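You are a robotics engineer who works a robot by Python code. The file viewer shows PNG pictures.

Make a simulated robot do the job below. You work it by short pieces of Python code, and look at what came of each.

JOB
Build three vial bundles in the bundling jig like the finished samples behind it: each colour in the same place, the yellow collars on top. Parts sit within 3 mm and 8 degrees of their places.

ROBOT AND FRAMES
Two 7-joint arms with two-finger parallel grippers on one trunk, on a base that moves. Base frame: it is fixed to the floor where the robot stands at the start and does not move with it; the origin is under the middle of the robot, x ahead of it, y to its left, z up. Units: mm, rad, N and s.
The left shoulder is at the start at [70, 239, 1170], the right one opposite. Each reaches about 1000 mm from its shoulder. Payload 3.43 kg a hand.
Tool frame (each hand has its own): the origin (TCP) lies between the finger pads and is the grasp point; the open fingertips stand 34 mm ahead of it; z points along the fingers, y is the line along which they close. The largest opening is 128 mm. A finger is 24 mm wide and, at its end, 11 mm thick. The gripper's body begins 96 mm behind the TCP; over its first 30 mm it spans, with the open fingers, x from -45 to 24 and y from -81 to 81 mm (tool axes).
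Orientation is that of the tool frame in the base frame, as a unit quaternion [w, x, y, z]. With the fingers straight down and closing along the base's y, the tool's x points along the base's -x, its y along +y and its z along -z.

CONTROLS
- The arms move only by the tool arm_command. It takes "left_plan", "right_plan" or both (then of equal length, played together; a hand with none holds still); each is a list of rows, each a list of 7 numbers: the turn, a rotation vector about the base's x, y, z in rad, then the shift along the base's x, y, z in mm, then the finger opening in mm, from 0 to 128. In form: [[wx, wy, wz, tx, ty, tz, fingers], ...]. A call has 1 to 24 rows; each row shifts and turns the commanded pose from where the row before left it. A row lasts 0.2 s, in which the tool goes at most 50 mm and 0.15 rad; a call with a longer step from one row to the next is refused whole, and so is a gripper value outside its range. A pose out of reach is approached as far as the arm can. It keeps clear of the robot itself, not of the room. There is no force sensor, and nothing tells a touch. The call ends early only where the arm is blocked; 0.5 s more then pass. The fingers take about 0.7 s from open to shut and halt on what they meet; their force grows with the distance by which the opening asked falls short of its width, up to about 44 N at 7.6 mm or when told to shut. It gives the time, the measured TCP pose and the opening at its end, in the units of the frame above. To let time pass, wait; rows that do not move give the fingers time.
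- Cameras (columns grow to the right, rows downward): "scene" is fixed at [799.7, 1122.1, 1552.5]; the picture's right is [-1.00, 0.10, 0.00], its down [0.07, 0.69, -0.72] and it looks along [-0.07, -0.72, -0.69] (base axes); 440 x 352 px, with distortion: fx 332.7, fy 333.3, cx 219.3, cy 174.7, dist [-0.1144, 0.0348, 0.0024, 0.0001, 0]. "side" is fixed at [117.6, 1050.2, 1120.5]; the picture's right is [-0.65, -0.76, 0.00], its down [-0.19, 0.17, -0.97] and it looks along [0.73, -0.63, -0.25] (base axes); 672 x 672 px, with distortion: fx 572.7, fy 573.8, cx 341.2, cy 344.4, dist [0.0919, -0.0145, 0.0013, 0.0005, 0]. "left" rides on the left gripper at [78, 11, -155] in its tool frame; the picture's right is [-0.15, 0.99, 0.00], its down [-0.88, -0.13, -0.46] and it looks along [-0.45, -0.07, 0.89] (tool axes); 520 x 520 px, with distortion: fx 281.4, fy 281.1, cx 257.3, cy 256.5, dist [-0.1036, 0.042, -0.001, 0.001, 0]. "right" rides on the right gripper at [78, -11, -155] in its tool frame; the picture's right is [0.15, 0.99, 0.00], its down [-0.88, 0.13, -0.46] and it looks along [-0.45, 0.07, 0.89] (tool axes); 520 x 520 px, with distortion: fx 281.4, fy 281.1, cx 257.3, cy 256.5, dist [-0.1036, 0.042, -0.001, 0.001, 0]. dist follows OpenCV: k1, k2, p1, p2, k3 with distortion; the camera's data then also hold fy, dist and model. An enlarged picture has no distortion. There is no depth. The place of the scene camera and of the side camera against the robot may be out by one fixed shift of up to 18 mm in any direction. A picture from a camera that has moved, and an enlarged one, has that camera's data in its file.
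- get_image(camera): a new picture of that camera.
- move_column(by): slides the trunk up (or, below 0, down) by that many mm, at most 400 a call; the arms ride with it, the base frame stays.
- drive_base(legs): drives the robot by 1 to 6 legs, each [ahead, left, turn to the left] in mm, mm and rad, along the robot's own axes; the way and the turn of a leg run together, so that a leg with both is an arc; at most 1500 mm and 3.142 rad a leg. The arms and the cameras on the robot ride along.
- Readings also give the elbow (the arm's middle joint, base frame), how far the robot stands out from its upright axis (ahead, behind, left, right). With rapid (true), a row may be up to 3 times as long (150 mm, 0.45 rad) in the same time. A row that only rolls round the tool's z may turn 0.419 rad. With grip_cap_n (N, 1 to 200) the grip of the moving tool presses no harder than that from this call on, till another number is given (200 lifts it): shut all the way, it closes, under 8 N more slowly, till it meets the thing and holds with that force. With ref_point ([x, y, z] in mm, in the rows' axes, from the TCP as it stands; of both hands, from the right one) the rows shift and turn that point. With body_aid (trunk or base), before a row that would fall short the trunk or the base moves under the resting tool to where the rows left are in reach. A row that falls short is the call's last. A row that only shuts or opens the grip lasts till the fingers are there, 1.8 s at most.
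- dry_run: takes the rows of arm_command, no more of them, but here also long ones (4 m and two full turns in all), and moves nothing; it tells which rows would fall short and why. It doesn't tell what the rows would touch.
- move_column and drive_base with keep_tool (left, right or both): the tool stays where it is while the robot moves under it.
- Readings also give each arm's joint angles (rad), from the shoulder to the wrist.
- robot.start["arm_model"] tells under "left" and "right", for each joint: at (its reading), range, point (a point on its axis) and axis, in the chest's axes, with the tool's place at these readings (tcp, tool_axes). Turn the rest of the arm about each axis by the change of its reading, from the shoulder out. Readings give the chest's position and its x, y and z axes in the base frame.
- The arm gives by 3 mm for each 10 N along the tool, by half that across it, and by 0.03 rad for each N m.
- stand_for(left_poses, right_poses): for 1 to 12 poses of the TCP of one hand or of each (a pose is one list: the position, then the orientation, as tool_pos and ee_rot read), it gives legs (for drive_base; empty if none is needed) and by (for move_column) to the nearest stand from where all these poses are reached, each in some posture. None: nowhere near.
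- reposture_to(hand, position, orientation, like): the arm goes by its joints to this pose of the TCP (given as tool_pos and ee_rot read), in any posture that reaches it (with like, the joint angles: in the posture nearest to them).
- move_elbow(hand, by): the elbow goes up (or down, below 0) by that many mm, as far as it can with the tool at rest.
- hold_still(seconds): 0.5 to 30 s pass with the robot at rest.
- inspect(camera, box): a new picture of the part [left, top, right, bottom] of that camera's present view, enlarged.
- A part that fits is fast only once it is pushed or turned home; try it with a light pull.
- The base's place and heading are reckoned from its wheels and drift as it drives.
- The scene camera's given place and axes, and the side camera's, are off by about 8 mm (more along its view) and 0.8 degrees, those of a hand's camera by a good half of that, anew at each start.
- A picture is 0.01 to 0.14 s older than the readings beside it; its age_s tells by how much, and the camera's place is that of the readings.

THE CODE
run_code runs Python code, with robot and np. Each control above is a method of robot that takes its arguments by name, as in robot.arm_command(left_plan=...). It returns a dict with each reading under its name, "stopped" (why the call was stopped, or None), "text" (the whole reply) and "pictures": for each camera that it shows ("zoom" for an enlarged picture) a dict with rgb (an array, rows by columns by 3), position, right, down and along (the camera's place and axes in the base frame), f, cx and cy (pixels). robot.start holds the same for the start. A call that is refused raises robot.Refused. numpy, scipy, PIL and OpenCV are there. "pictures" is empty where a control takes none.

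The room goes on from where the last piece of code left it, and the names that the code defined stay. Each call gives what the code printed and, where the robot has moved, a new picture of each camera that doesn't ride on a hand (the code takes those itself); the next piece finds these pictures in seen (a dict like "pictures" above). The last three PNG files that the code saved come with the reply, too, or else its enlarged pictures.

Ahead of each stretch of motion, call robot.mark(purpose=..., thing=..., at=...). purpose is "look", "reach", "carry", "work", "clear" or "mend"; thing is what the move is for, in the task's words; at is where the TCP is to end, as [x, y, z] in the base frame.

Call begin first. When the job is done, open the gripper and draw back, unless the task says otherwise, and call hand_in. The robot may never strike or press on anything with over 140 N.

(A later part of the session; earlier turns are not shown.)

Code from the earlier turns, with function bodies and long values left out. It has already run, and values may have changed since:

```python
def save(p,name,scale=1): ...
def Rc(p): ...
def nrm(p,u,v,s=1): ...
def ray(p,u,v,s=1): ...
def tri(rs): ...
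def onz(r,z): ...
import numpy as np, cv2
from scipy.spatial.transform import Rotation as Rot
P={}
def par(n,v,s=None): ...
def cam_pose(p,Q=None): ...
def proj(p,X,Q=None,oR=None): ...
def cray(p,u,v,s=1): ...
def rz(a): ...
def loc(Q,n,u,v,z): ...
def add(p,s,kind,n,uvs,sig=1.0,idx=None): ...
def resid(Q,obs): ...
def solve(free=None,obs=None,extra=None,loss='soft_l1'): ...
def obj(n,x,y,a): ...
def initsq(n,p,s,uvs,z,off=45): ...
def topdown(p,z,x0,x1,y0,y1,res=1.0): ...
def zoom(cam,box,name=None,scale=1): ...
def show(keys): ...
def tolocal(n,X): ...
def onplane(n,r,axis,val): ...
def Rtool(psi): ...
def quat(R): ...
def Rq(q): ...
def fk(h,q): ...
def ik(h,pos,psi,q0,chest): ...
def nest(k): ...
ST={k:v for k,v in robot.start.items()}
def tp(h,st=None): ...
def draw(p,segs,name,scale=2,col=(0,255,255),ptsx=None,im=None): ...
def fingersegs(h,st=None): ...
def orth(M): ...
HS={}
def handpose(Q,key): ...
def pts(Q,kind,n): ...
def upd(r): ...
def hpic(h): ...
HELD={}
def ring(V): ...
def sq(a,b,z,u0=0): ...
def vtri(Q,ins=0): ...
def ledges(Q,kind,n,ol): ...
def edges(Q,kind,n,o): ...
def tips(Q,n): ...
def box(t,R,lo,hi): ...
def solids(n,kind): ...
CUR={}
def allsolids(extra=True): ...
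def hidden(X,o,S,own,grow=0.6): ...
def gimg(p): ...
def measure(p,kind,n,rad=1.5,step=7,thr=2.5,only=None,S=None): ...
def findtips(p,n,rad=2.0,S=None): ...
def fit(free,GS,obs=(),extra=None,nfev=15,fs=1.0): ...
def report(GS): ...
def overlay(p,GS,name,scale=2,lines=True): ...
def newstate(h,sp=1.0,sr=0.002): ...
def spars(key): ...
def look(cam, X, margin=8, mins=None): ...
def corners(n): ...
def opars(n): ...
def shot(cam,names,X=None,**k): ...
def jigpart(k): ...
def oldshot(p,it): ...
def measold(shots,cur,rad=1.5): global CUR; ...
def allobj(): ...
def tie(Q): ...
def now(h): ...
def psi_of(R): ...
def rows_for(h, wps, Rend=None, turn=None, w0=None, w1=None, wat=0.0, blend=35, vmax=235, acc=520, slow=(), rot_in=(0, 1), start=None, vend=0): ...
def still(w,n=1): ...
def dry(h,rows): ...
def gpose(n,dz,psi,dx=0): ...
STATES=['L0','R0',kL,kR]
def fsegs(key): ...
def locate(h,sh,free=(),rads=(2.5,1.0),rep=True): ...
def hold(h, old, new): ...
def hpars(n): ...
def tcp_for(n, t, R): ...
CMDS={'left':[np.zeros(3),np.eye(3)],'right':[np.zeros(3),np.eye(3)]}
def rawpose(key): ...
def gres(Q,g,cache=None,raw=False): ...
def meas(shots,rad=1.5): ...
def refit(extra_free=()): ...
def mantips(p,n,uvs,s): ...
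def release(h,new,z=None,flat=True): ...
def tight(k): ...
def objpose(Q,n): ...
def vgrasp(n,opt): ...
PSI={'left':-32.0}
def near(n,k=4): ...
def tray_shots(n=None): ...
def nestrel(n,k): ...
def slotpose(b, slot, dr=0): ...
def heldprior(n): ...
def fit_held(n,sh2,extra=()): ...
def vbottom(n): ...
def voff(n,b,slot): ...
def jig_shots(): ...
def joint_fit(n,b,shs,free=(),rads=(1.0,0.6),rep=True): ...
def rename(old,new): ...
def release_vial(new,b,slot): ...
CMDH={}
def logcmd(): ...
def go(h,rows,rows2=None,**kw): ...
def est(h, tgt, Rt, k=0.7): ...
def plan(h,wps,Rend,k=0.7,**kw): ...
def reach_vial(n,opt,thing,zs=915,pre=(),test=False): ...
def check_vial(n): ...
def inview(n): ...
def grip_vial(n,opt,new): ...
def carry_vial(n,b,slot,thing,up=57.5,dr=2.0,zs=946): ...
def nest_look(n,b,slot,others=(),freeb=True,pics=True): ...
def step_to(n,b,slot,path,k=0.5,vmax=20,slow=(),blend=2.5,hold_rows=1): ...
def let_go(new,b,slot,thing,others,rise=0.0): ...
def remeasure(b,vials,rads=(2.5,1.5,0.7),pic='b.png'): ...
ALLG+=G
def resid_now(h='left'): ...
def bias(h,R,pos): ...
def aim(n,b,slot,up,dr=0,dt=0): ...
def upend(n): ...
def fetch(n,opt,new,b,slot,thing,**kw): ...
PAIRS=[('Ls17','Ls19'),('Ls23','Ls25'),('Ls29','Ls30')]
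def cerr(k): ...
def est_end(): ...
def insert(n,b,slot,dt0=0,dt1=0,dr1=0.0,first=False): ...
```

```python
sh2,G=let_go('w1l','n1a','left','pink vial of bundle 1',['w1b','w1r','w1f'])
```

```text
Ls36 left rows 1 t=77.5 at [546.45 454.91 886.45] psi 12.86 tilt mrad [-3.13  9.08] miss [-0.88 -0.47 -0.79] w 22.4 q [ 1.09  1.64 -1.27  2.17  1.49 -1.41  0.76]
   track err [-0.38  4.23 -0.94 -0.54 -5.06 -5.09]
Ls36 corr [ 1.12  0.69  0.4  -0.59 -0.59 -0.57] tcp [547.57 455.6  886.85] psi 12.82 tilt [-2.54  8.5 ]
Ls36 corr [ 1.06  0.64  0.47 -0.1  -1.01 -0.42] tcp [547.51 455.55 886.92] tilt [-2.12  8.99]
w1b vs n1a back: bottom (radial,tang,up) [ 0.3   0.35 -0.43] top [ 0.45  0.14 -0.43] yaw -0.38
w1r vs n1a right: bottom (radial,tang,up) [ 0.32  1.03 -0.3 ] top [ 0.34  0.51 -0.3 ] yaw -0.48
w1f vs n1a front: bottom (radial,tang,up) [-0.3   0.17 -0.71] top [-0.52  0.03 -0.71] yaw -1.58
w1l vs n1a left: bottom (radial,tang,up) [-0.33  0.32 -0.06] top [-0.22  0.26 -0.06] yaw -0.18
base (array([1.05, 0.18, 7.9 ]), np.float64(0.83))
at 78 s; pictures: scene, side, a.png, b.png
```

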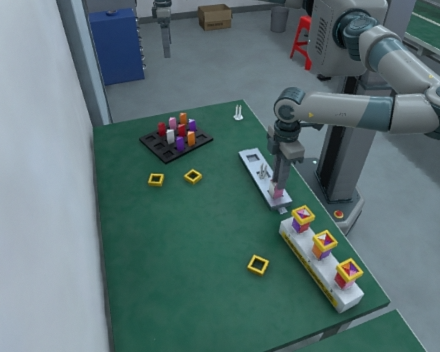

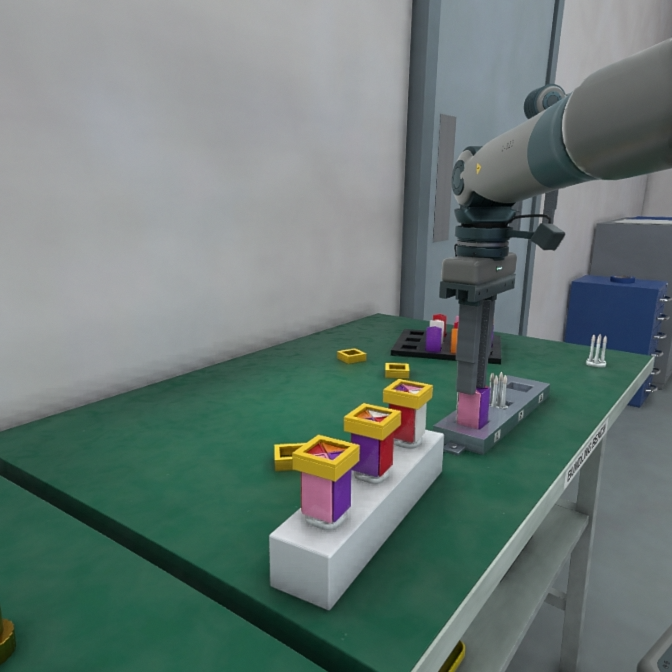

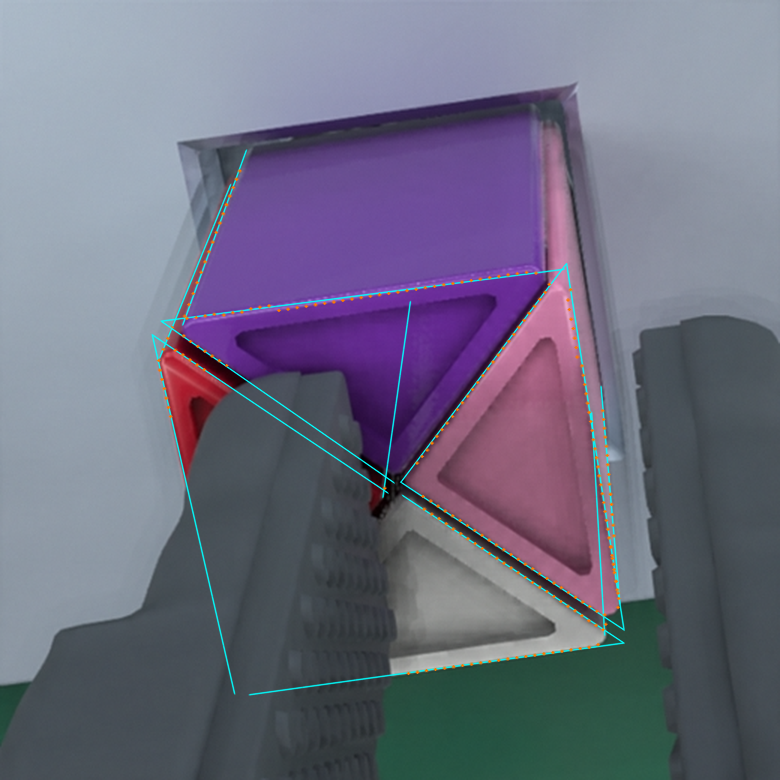

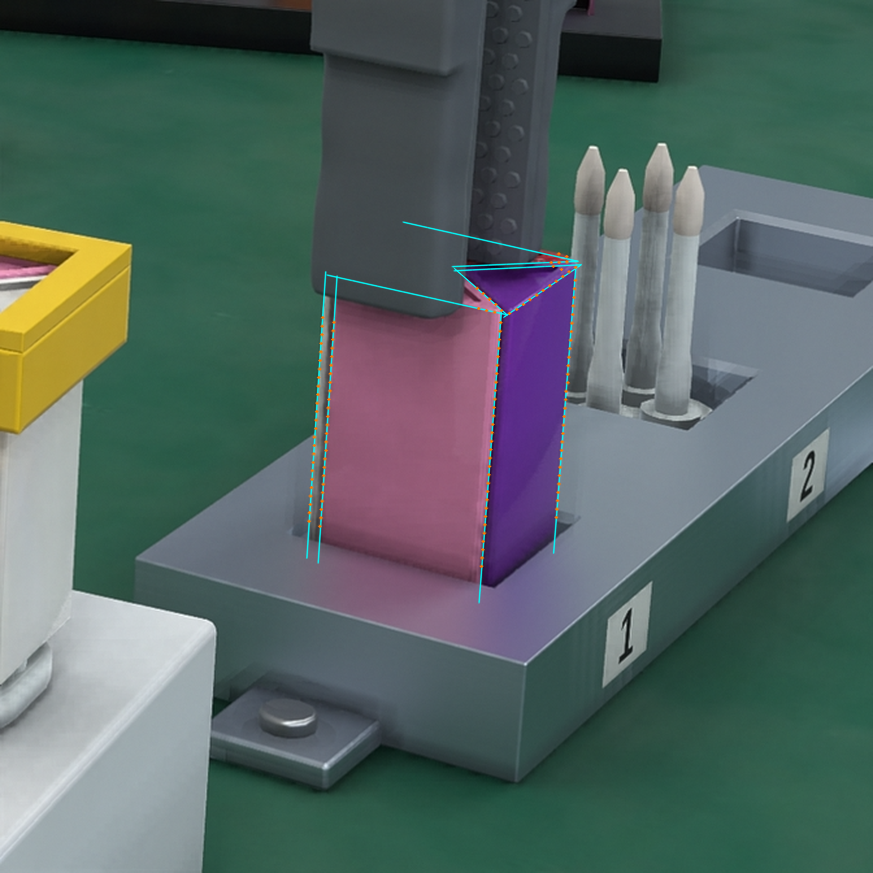

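```python
def cgrasp(n,psi_near):
    psi=np.degrees(P[n+'_a']); psi+=90*round((psi_near-psi)/90); return objpose(P,n)[0]+[0,0,36.5],Rtool(psi),psi
def reach_collar(n,psi_near,thing,via=(),zs=925):
    t,Rg,psi=cgrasp(n,psi_near); p0=est('left',t,Rg,1.0)[0]
    W=[[p0[0],p0[1],max(zs,p0[2]+25)]]+list(via)+[[t[0],t[1],zs-15],t+[0,0,24]]
    robot.mark(purpose='reach',thing=thing,at=t.round(1).tolist())
    go('left',plan('left',W,Rg,k=1.0,turn=psi-PSI['left'],w1=60,wat=20,rot_in=(15,45),blend=[25]+[70]*len(via)+[35],slow=[(-15,0,70)])); PSI['left']=psi
PSI['left']=13.0
reach_collar('cC',-33,'yellow collar for bundle 1',via=[[640,560,930]])
sh=[shot('left',['cC'])]+[shot('left',[c]) for c in('s1','s2','s3') if inview(c)]
tight(CUR['left']); G=locate('left',sh); print(cgrasp('cC',-33)[0]); overlay(sh[0]['p'],G,'a.png',1.3); ALLG+=G; STATES.append(CUR['left'])
sh2,G=remeasure('n1a',['w1b','w1r','w1f','w1l'],rads=(1.2,0.7))
report(meas([shot('side',['bB']),shot('scene',['bB'])],1.5))
```

```text
Ls37 left rows 10 t=80.0 at [645.09 681.36 842.61] psi -33.35 tilt mrad [-0.55  3.59] miss [ 0.01 -0.77  0.7 ] w 59.9 q [ 1.06  1.42 -1.22  1.24  1.55 -1.39 -0.77]
   track err [ 0.69  4.1   0.22  1.7  -1.85  3.43]
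left Ls37 collar cC 373 med|r| 0.05  p90 0.10 mm
Ls37 corr [ 0.68 -1.19 -0.54 -0.06 -0.04 -1.17] tcp [645.77 680.18 842.07] psi -33.42 tilt [-0.51  3.53]
[645.   681.48 818.59]
w1b vs n1a back: bottom (radial,tang,up) [-0.11  0.18  0.11] top [0.21 0.51 0.11] yaw -1.59
w1r vs n1a right: bottom (radial,tang,up) [ 0.03 -0.02 -0.33] top [ 0.29  0.35 -0.33] yaw -3.03
w1f vs n1a front: bottom (radial,tang,up) [ 0.04 -0.16 -0.83] top [-0.47  0.51 -0.83] yaw -1.69
w1l vs n1a left: bottom (radial,tang,up) [-0.11  0.09 -0.24] top [-0.51 -0.04 -0.24] yaw -1.37
base (array([0.89, 0.06, 7.9 ]), np.float64(2.21))
side  tips bB 6 med|r| 0.18  p90 0.34 mm
side  shaft bB 56 med|r| 0.06  p90 0.67 mm
scene  tips bB 8 med|r| 0.31  p90 0.62 mm
scene  shaft bB 24 med|r| 0.12  p90 0.28 mm
at 80 s; pictures: scene, side, a.png, b.png
```

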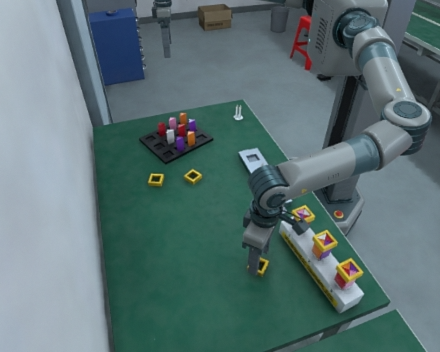

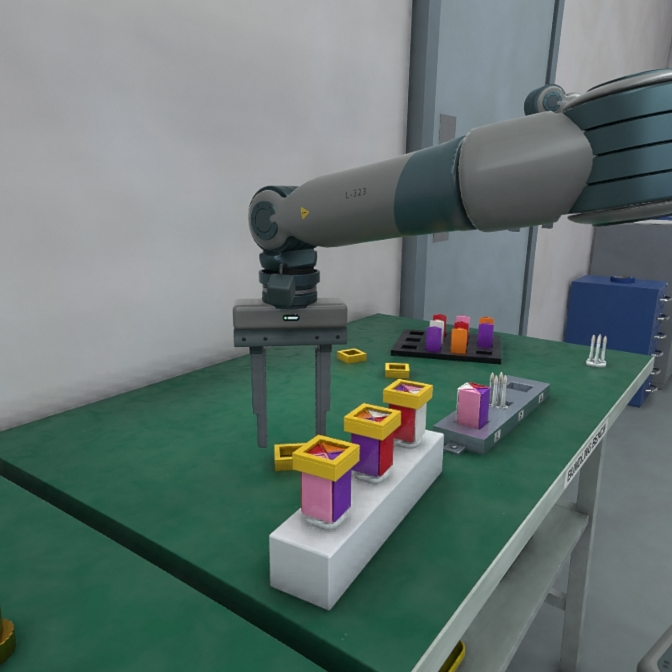

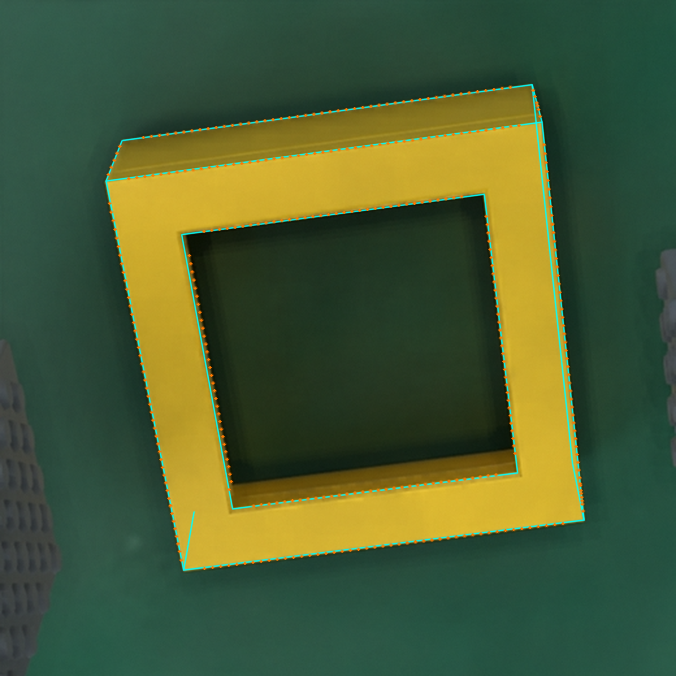

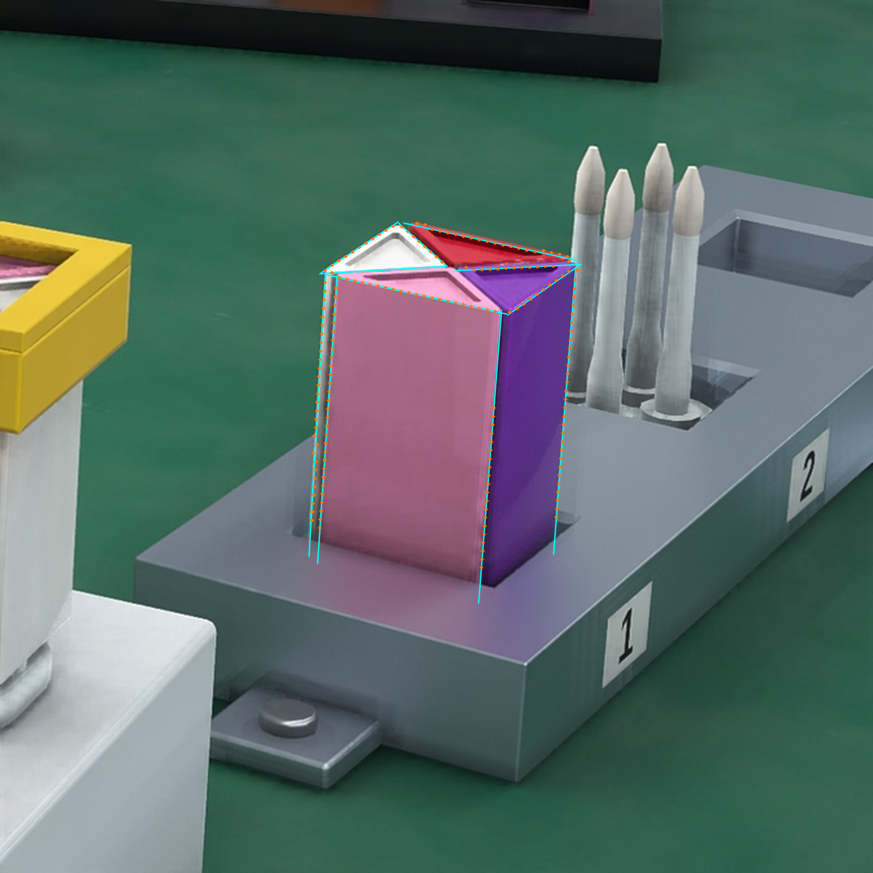

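```python
newstate('right'); print(now('right')[0]); CMDS['right']=list(rawpose(CUR['right']))
t,Rg=gpose('bB',60,np.degrees(P['bB_a'])+135)
robot.mark(purpose='reach',thing='pin base for bundle 3',at=t.round(1).tolist())
go('right',rows_for('right',[t+[0,0,110],t+[0,0,45]],Rg,w1=42,rot_in=(0,25),slow=[(-15,0,70)]))
sh=[shot('right',['bB'])]; tight(CUR['right'])
G=locate('right',sh,rads=(3.5,1.0)); print('target',t)
overlay(sh[0]['p'],G,'a.png',1.5); save(HS[CUR['right']]['pic'],'b.png',1.3)
fs=look('side',np.array(fsegs(CUR['right'])).reshape(-1,3)); draw(fs,fsegs(CUR['right']),'c.png',1.5)
```

```text
[ 869.22 -181.72 1046.66]
Rs39 right rows 11 t=83.4 at [600.51 -10.86 888.89] psi -22.53 tilt mrad [0.52 0.17] miss [ 0.61 -0.45  1.81] w 41.7 q [ 1.44  0.15 -1.57  2.01 -1.7   1.61 -0.88]
   track err [ 0.61 -0.45  1.81  0.17 -0.52  0.76]
right Rs39 tips bB 8 med|r| 0.02  p90 0.11 mm
right Rs39 shaft bB 52 med|r| 0.05  p90 0.18 mm
Rs39 corr [-0.04 -0.98 -0.5  -0.34 -0.02 -0.53] tcp [600.47 -11.84 888.39] psi -22.56 tilt [ 0.54 -0.16]
target [599.9  -10.41 842.09]
at 83 s; pictures: scene, side, a.png, b.png, c.png
```

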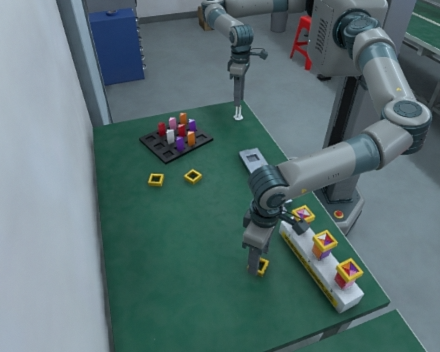

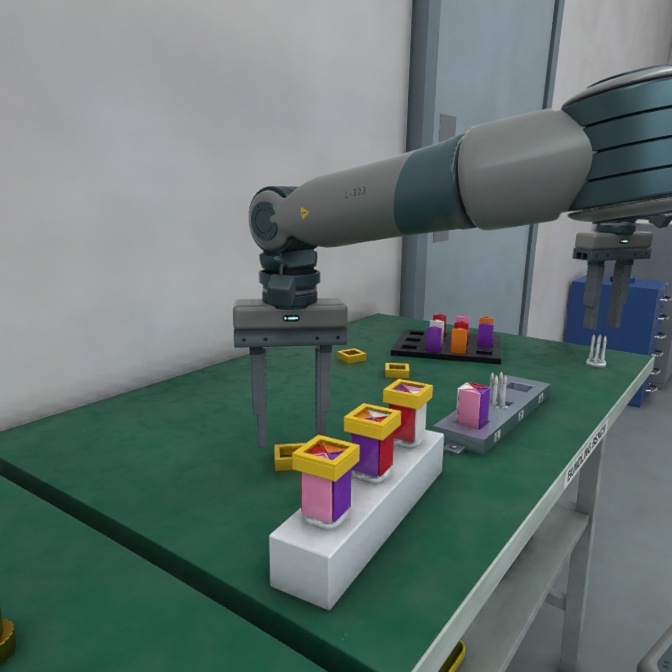

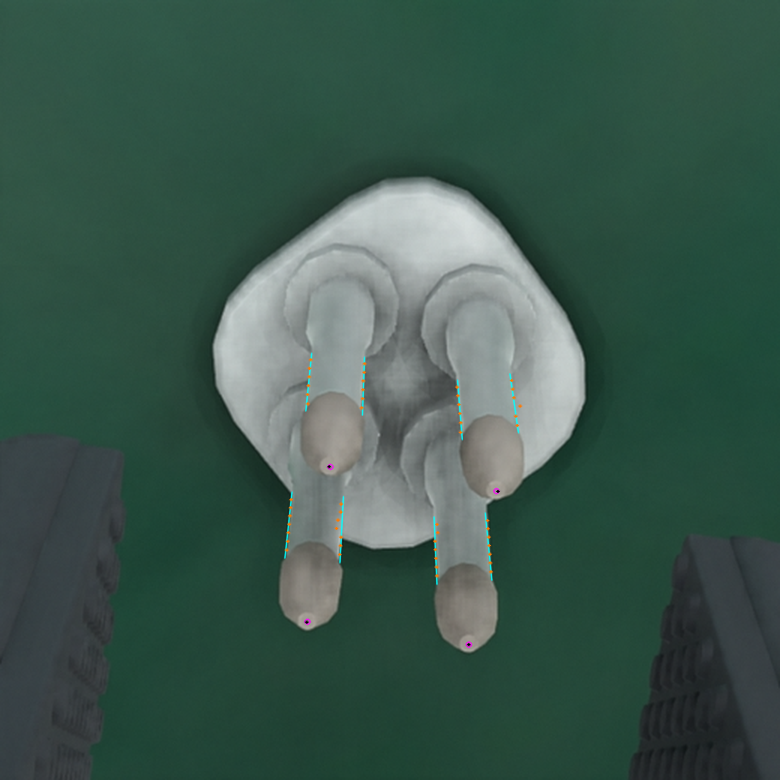

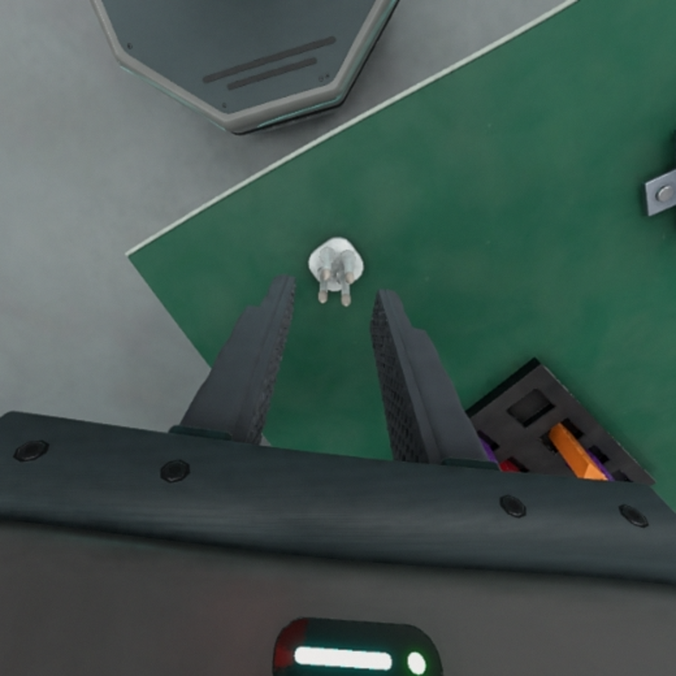

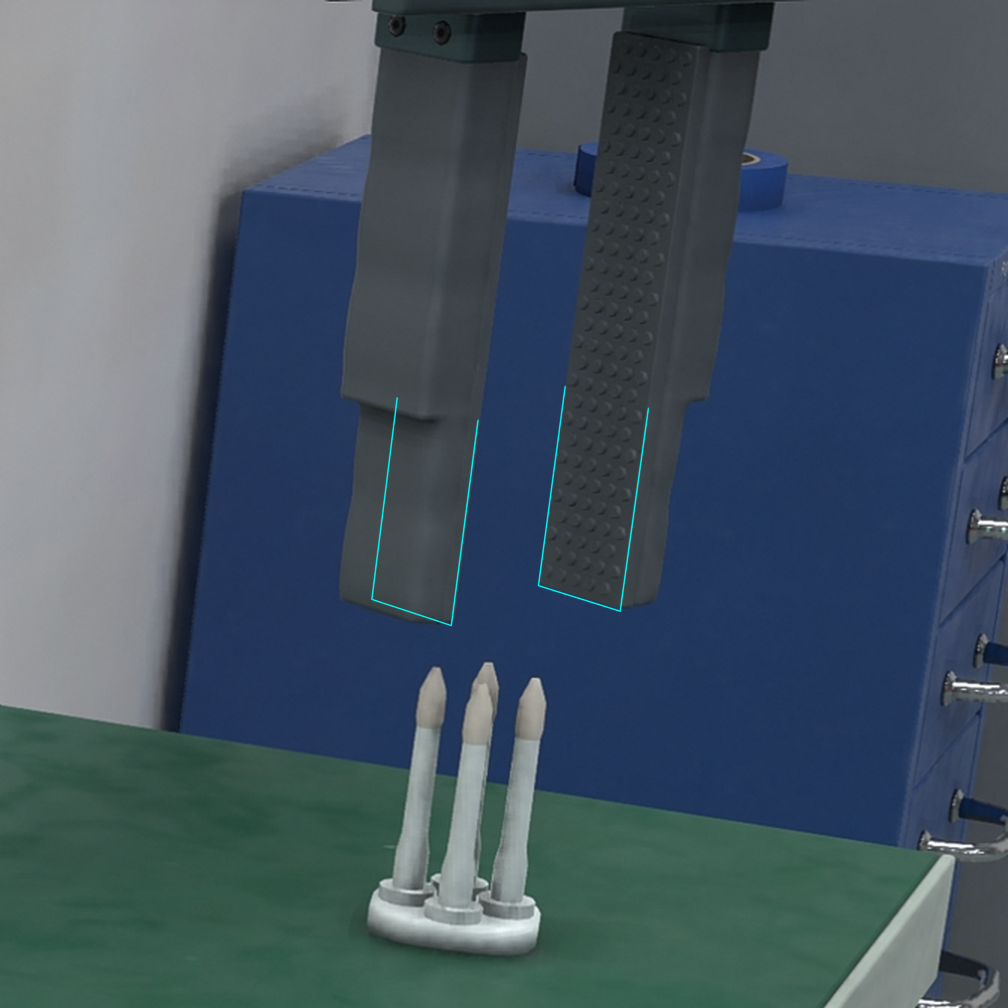

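```python
ALLG+=G; STATES.append(CUR['right'])
t,Rg=gpose('bB',60.5,np.degrees(P['bB_a'])+135); p0=now('right')[0]
go('right',rows_for('right',[[t[0],t[1],p0[2]-15],t],Rg,w1=30,vmax=90,blend=10,rot_in=(0,25))+still(0),grip_cap_n=15)
assert 17.5<ST['right_gripper_width']<20
k=CUR['right']; kp=STATES[-1]
for a,b in zip(spars(k),spars(kp)): P[a]=P[b]
hold('right','bB','bB2'); par('bB2_y',0,0.3); par('bB2_a',np.radians(-135),0.01)
tN,RN=tcp_for('bB2',nest(3)+[0,0,P['jF']],rz(P['jig_a']+np.pi/2)); RN=Rtool(psi_of(RN)); print(tN,psi_of(RN))
p0=now('right')[0]
rows=rows_for('right',[p0+[0,0,55],tN+[0,0,55],tN+[0,0,19]],RN,rot_in=(20,25),blend=[30,25],slow=[(-18,0,60)]); dry('right',rows)
robot.mark(purpose='carry',thing='pin base for bundle 3',at=tN.round(1).tolist())
go('right',rows)
sh=[shot('right',['jig'],jigpart(k)) for k in (2,3)]+[shot('right',['n2'])]; tight(CUR['right'])
G=locate('right',sh)
sh2=[shot('right',['bB2']),shot('side',['bB2'])]
G2=meas(sh2,1.2); report(G2)
im=overlay(sh2[0]['p'],G2,'a.png',1.5); im=overlay(sh2[1]['p'],G2,None,1.5); draw(sh2[1]['p'],fsegs(CUR['right']),'b.png',1.5,im=im)
print(nestrel('bB2',3))
```

```text
Rs40 right rows 5 t=85.7 at [599.19 -10.54 843.44] psi -22.48 tilt mrad [-1.63 -0.1 ] miss [-0.7  -0.13  0.85] w 18.6 q [ 1.38  0.15 -1.63  1.99 -1.78  1.57 -0.9 ]
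   track err [-0.13 -1.56  2.16 -0.27  1.09  1.91]
{'bB2_x': 0.34, 'bB2_y': 1.37, 'bB2_z': -60.85, 'bB2_a': -135.07, 'bB2_p': 0.0, 'bB2_q': 0.0}
[588.99 270.41 850.84] -32.043513006334784
11 rows: right hand would fall short: row 8, 9 (row 8: joint 2 at its end (1 is at the shoulder); short by 28.0 mm and 0.017 rad; no clear posture reaches the last pose from here; it does with the base 71.0 mm ahead and 71.0 to the left; it does with the tool turned by [0.262, 0.052, 0.0] rad about the base axes; with body_aid the robot looks for a place from which the rows are in reach)
Rs41 right rows 11 t=87.9 at [590.97 226.1  904.26] psi -30.57 tilt mrad [3.44 4.73] miss [  1.98 -44.31  34.42] w 18.5 q [ 1.48 -0.4  -1.57  1.36 -1.67  1.59 -0.85]
   track err [  1.81 -46.85  36.09   4.25  -2.36  27.1 ]
right Rs41 jig jig 51 med|r| 0.04  p90 0.18 mm
right Rs41 pock jig 100 med|r| 0.02  p90 0.06 mm
right Rs41 jig jig 58 med|r| 0.08  p90 0.11 mm
right Rs41 pock jig 99 med|r| 0.04  p90 0.07 mm
right Rs41 tips n2 8 med|r| 0.07  p90 0.12 mm
right Rs41 shaft n2 72 med|r| 0.05  p90 0.15 mm
Rs41 corr [-0.09 -2.78 -0.67 -0.66 -0.05  0.42] tcp [590.88 223.32 903.59] psi -30.55 tilt [3.48 4.08]
right Rs41 tips bB2 4 med|r| 0.30  p90 0.48 mm
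right Rs41 shaft bB2 38 med|r| 0.18  p90 0.24 mm
side  tips bB2 4 med|r| 0.28  p90 0.94 mm
side  shaft bB2 30 med|r| 0.20  p90 0.38 mm
(array([-46.13,   8.35,  60.65]), np.float64(1.5))
at 88 s; pictures: scene, side, a.png, b.png
```

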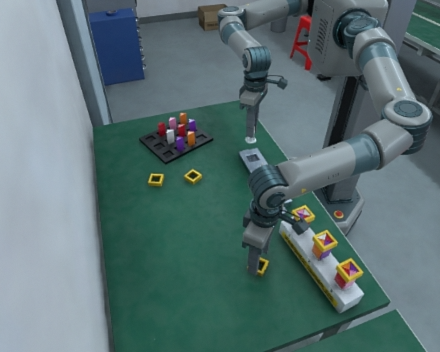

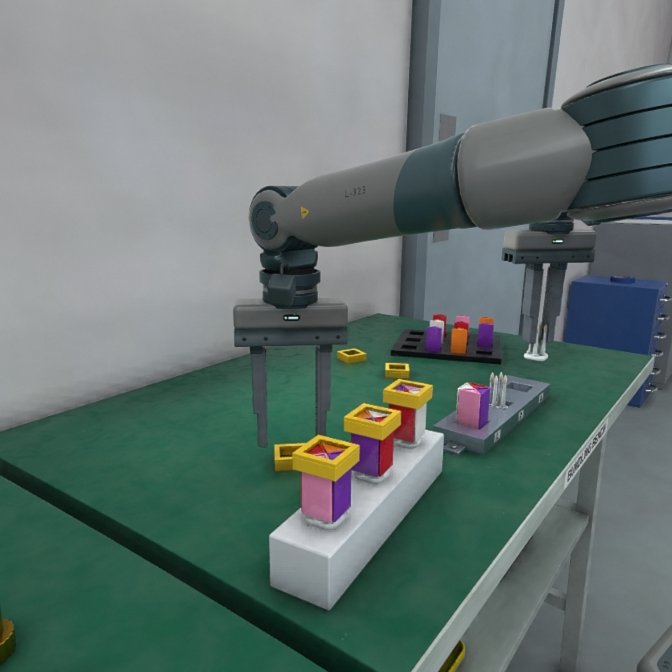

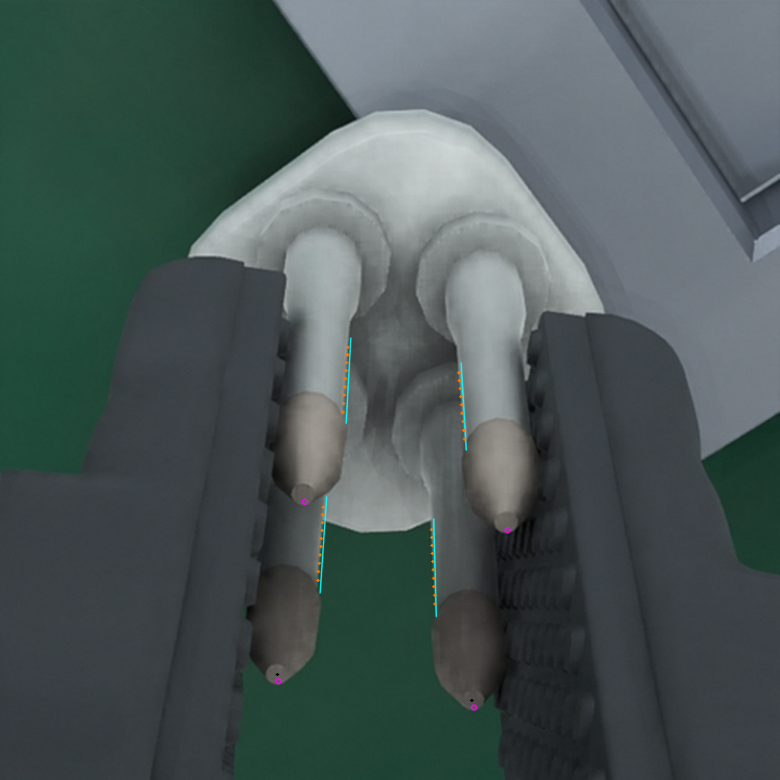

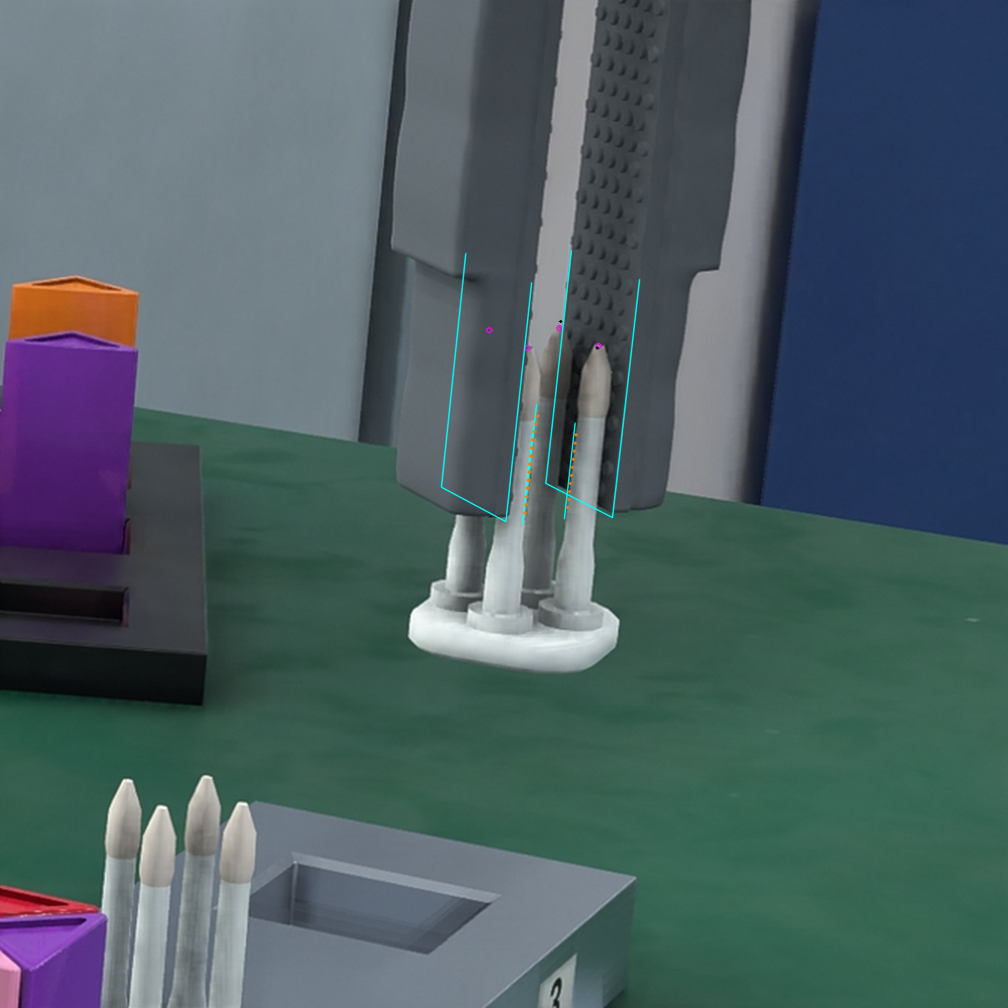

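```python
ch=np.array(ST['chest position'])+[-10,72,0]
print(ik('right',tN,-32,np.array(ST['right_joint angles']),ch))
for pos,ps in [([921,332,818],-10),([909,81,862],34),([909,81,946],34),([827,25,862],34),([*nest(3)[:2],885],13),([*nest(3)[:2],885],103),([*nest(3)[:2],885],-77),([*nest(2)[:2],885],103)]:
    q0=np.array(ST['left_joint angles']); q0[6]=np.radians(ps+45); print(np.round(pos),ps,*ik('left',np.array(pos),ps,q0,ch))
```

```text
(array([ 1.4 , -0.34, -1.64,  1.39, -1.73,  1.53, -0.84]), np.float64(0.0002127026402557399))
[921 332 818] -10 [ 1.34  0.55 -1.44  0.95  1.41 -1.47  0.23] 0.0024951746220816134
[909  81 862] 34 [ 1.41  0.21 -1.46  1.    1.4  -1.55  1.38] 0.0022217687246211897
[909  81 946] 34 [ 1.52  0.22 -1.43  1.03  1.46 -1.65  1.39] 0.002212011801421553
[827  25 862] 34 [ 1.38  0.24 -1.47  1.35  1.38 -1.58  1.69] 0.0013286741421668358
[589. 270. 885.] 13 [ 1.24  1.02 -1.36  2.34  1.41 -1.64  1.53] 0.0022572174887334684
[589. 270. 885.] 103 [ 0.78  0.86 -0.75  2.34  1.32 -2.01  3.  ] 2.5308887756218845
[589. 270. 885.] -77 [ 1.24  1.02 -1.36  2.34  1.41 -1.64 -0.04] 0.0022575551555221412
[569. 358. 885.] 103 [ 1.19  1.26 -1.32  2.35  1.42 -1.57  2.86] 0.0018165758222034281
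at 88 s; pictures: none, as the robot has not moved
```

```python
ALLG+=G; STATES.append(CUR['right'])
G2=[g for g in G2 if g['kind']!='tips']+[mantips(sh2[0]['p'],'bB2',[(302,494),(506,522),(472,700),(277,674)],1.5),mantips(sh2[1]['p'],'bB2',[(599,345)],1.5)]
fit(hpars('bB2'),G2,fs=3); print(np.array([P[a] for a in hpars('bB2')])*[1,1,1,57.3,1e3,1e3])
robot.mark(purpose='carry',thing='pin base for bundle 3',at=tN.round(1).tolist())
r=upd(robot.drive_base(legs=[[-10,75,0]],keep_tool='both')); print(r['text'])
EPOCH='e1'; par('e1_x',0,3);par('e1_y',0,3);par('e1_a',0,0.005)
_ns=newstate
def newstate(h,sp=0.8,sr=0.0012):
    k=_ns(h,sp,sr); HS[k]['epoch']=EPOCH; HS[k]['pic']['epoch']=EPOCH; return k
_look=look
def look(cam,X,margin=8,mins=None):
    p=_look(cam,X,margin,mins)
    if cam in CUR: p['epoch']=HS[CUR[cam]].get('epoch')
    return p
kl=newstate('left'); kr=newstate('right'); HELD['bB2']=kr
shl=[shot('left',['cC'])]; shr=[shot('right',['jig'],jigpart(k)) for k in (2,3)]+[shot('right',['n2'])]
for rad in (4,2,1): G=meas(shl+shr,rad); fit(spars(kl)+spars(kr)+['e1_x','e1_y','e1_a'],G)
report(G); show(['e1_x','e1_y','e1_a']); print(now('left')[0],now('right')[0],[np.array([P[a] for a in spars(k)]) for k in (kl,kr)])
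overlay(shl[0]['p'],G,'a.png',1.2); overlay(shr[1]['p'],G,'b.png',1.5)
```

```text
[   0.61   -0.23  -61.03 -134.86    9.19    9.26]
time: 90.4
left_tool_pos: [646.5, 681.3, 839.5]
left_ee_rot: [0.0, 0.286, 0.958, 0.003]
left_gripper_width: 59.9
left_joint angles: [1.11, 1.433, -1.29, 1.484, 1.517, -1.388, -0.536]
left_elbow: [310.5, 657.8, 1143.6]
right_tool_pos: [590.3, 223.5, 901.6]
right_ee_rot: [0.002, 0.263, 0.965, 0.003]
right_gripper_width: 18.5
right_joint angles: [1.478, -0.22, -1.571, 1.597, -1.669, 1.588, -0.791]
right_elbow: [636.1, -117.8, 1136.8]
trunk travel left (down, up): [-654.0, 286.0]
robot x, y, heading: [159.6, -3.2, 0.001]
stands out: [551.0, 299.0, 755.0, 307.0]
chest position: [160.7, 1.7, 1173.1]
chest axes: [[1.0, 0.0018, -0.0034], [-0.0019, 1.0, -0.0034], [0.0034, 0.0034, 1.0]]
left Ls42 collar cC 374 med|r| 0.05  p90 0.09 mm
right Rs43 jig jig 51 med|r| 0.03  p90 0.15 mm
right Rs43 pock jig 100 med|r| 0.02  p90 0.06 mm
right Rs43 jig jig 57 med|r| 0.06  p90 0.11 mm
right Rs43 pock jig 102 med|r| 0.02  p90 0.05 mm
right Rs43 tips n2 8 med|r| 0.11  p90 0.19 mm
right Rs43 shaft n2 72 med|r| 0.04  p90 0.25 mm
{'e1_x': 0.34, 'e1_y': -0.82, 'e1_a': 0.06}
[646.54 678.87 841.83] [590.74 223.27 903.22] [array([ 0.2 ,  0.44,  0.71,  0.  , -0.  , -0.  ]), array([-0.17, -0.5 , -0.11,  0.  , -0.  ,  0.  ])]
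at 90 s; pictures: scene, side, a.png, b.png
```

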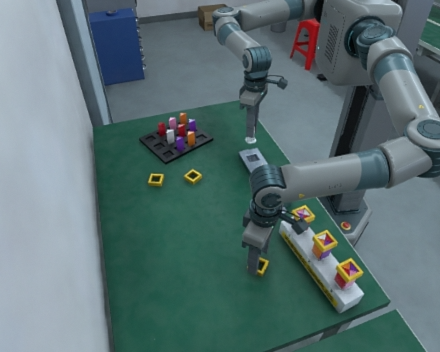

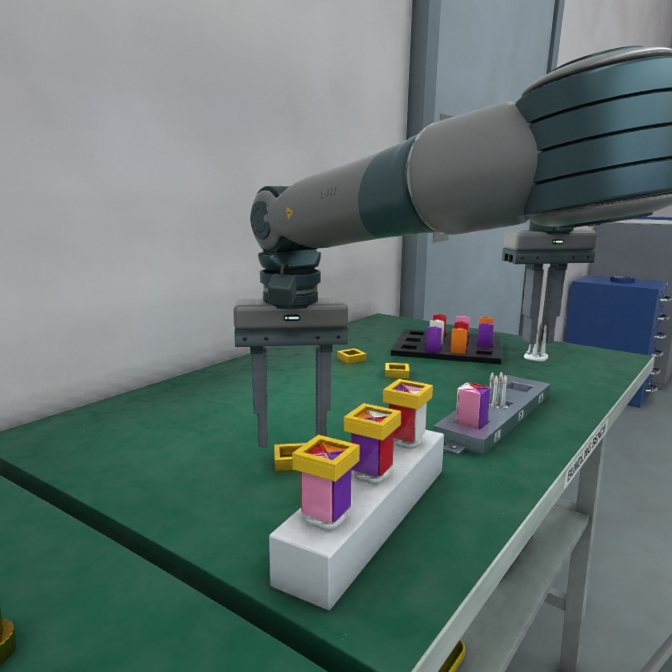

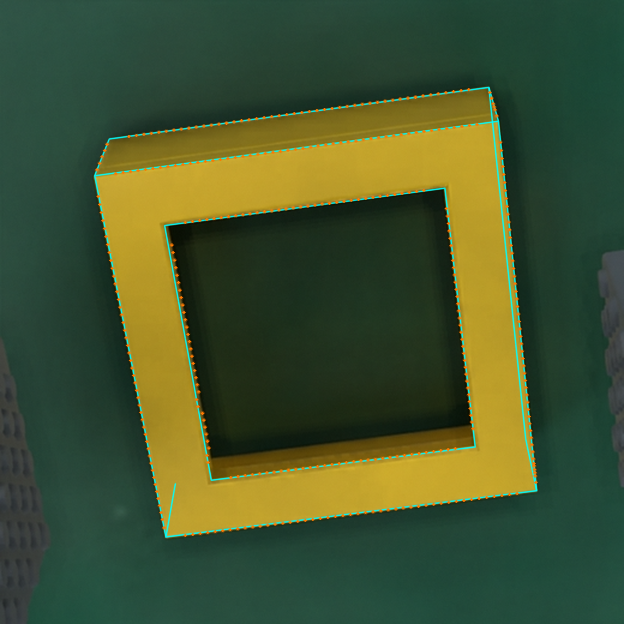

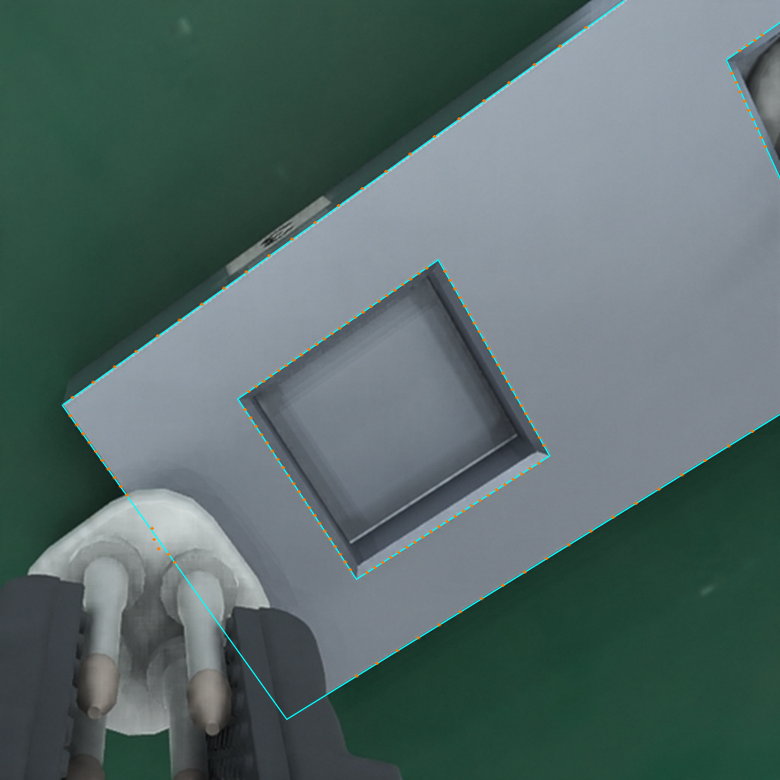

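```python
ALLG+=G; STATES+=[kl,kr]
for h in CMDS: CMDS[h]=list(now(h))
OLDPAIRD=[cerr(b)-cerr(a) for a,b in PAIRS]; CMDH.clear(); logcmd(); PAIRS=[]
_go3=go
def go(h,rows,rows2=None,**kw):
    if np.abs(np.array(rows)[:,3:6]).sum()>30:
        tx=robot.dry_run(**{h+'_plan':rows[:24]})['text']
        assert 'every row is in reach' in tx, tx
    return _go3(h,rows,rows2,**kw)
tN,RN=tcp_for('bB2',nest(3)+[0,0,P['jF']],rz(P['jig_a']+np.pi/2)); print(tN,psi_of(RN),RN[:2,2])
p0=now('right')[0]
go('right',rows_for('right',[[tN[0],tN[1],p0[2]-8],tN+[0,0,19]],RN,rot_in=(0,20),blend=20,vmax=110,slow=[(-16,0,50)]))
sh=[shot('right',['jig'],jigpart(k)) for k in (2,3)]+[shot('right',['n2'])]
G=locate('right',sh,rep=False); ALLG+=G; STATES.append(CUR['right'])
sh2=[shot('right',['bB2']),shot('side',['bB2'])]
G2=meas(sh2,1.2); report(G2)
im=overlay(sh2[0]['p'],G2,'a.png',1.5); im=overlay(sh2[1]['p'],G2,None,1.5); draw(sh2[1]['p'],fsegs(CUR['right']),'b.png',1.5,im=im)
print(nestrel('bB2',3))
```

```text
[589.46 270.31 851.02] -32.1972966839259 [-0.01  0.01]
Rs44 right rows 5 t=91.8 at [588.3  271.68 869.24] psi -32.06 tilt mrad [-12.07   8.87] miss [-1.17  1.37 -0.77] w 18.5 q [ 1.43 -0.33 -1.61  1.42 -1.7   1.54 -0.82]
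   track err [-1.17  1.37 -0.77  2.01  0.97  2.33]
Rs44 corr [ 1.01 -1.05  1.08 -1.26 -1.11 -1.75] tcp [589.32 270.64 870.32] psi -32.16 tilt [-10.95   7.62]
right Rs44 tips bB2 6 med|r| 0.05  p90 0.82 mm
right Rs44 shaft bB2 38 med|r| 0.04  p90 0.09 mm
side  tips bB2 4 med|r| 0.17  p90 0.35 mm
side  shaft bB2 30 med|r| 0.11  p90 0.24 mm
(array([ 0.39,  0.05, 27.21]), np.float64(0.03))
at 92 s; pictures: scene, side, a.png, b.png
```

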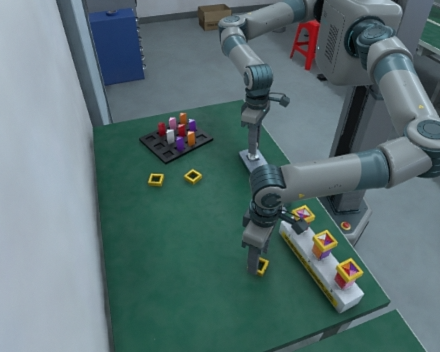

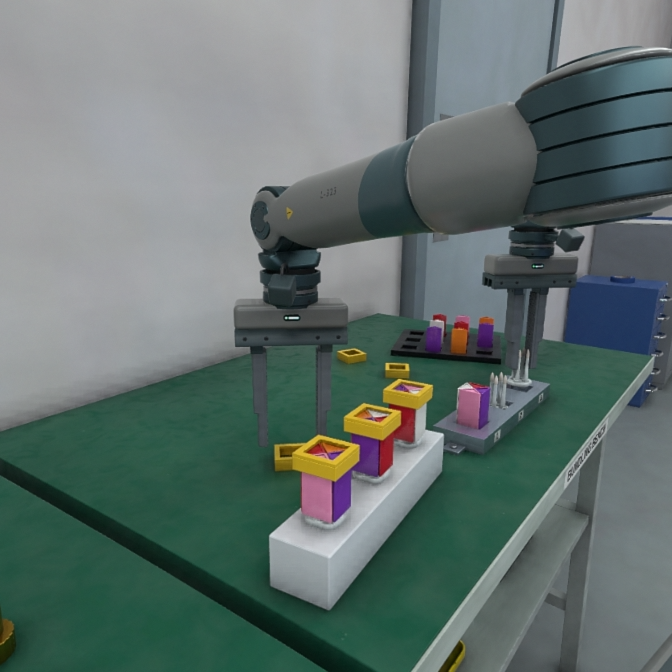

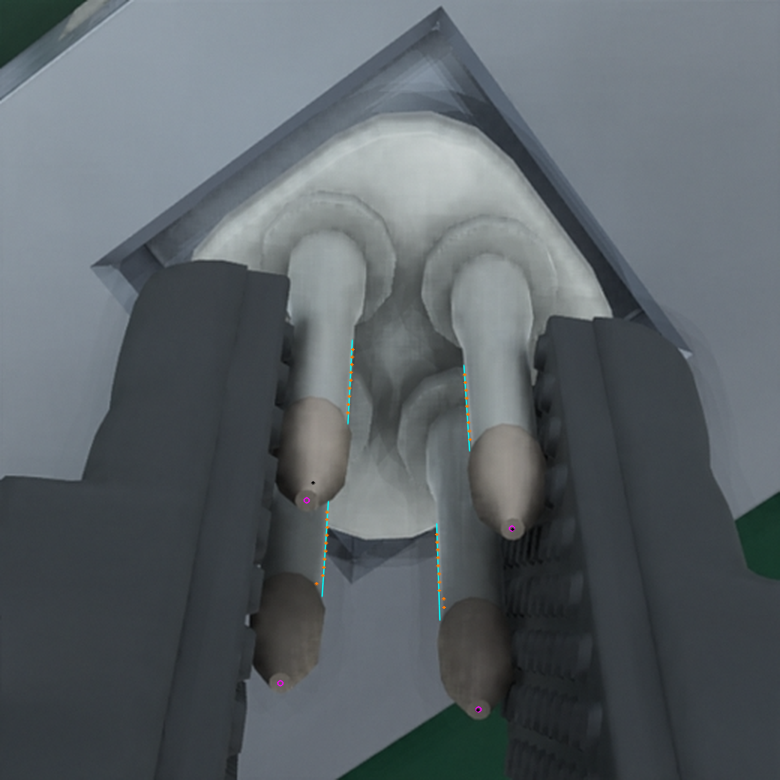

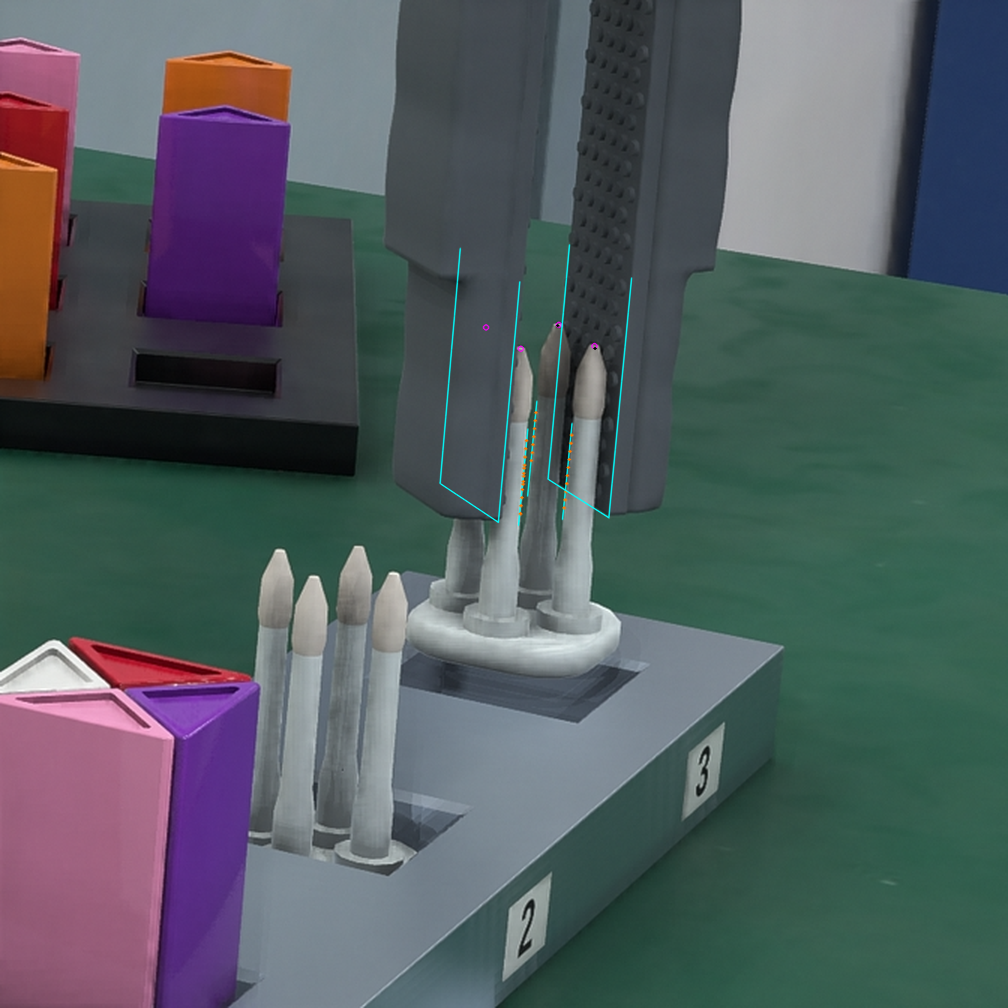

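```python
p0,R0=now('right'); e=nest(3)+[0,0,P['jF']+0.4]-objpose(P,'bB2')[0]
go('right',rows_for('right',[p0+[e[0]*.5,e[1]*.5,e[2]]],R0,vmax=40)+still(0))
sh=[shot('right',['jig'],jigpart(k)) for k in (2,3)]+[shot('right',['n2'])]
G=locate('right',sh,rep=False); rel=nestrel('bB2',3); print(rel)
assert np.abs(rel[0][:2]).max()<1.4 and abs(rel[0][2]-7.9)<1.5
release('right','n3',z=7.9); p0=now('right')[0]; park=[600,-230,985]
robot.mark(purpose='clear',thing='pin base of bundle 3',at=park)
go('right',still(34)+rows_for('right',[p0+[0,0,75],park],Rtool(-10),w0=34,rot_in=(50,10),blend=32,slow=[(0,10,80)]))
sh2,G=remeasure('n3',[],rads=(2,1)); report(G)
```

```text
Rs45 right rows 4 t=92.9 at [589.19 269.19 850.8 ] psi -32.13 tilt mrad [-11.87   7.48] miss [-0.19 -1.26 -0.62] w 18.5 q [ 1.41 -0.33 -1.64  1.42 -1.72  1.52 -0.83]
   track err [-0.34 -0.94 -0.31  0.61  0.77  1.23]
Rs45 corr [ 0.42  0.05  1.31 -0.64 -0.55 -0.99] tcp [589.62 269.24 852.11] psi -32.18 tilt [-11.31   6.85]
(array([-1.08,  0.1 ,  8.99]), np.float64(0.01))
Rs46 right rows 16 t=96.8 at [ 600.97 -230.15  984.11] psi -9.90 tilt mrad [0.71 1.71] miss [ 0.97 -0.15 -0.89] w 34.6 q [ 1.53  0.9  -1.37  2.33 -1.47  1.71 -1.53]
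   track err [ 1.05 -1.03  0.11  1.6  -0.52  1.96]
base (array([-0.79,  0.93,  7.9 ]), np.float64(-0.07))
side  tips n3 8 med|r| 0.04  p90 0.07 mm
side  shaft n3 80 med|r| 0.04  p90 0.08 mm
scene  tips n3 8 med|r| 0.04  p90 0.10 mm
scene  shaft n3 24 med|r| 0.16  p90 1.14 mm
at 97 s; pictures: scene, side, b.png
```

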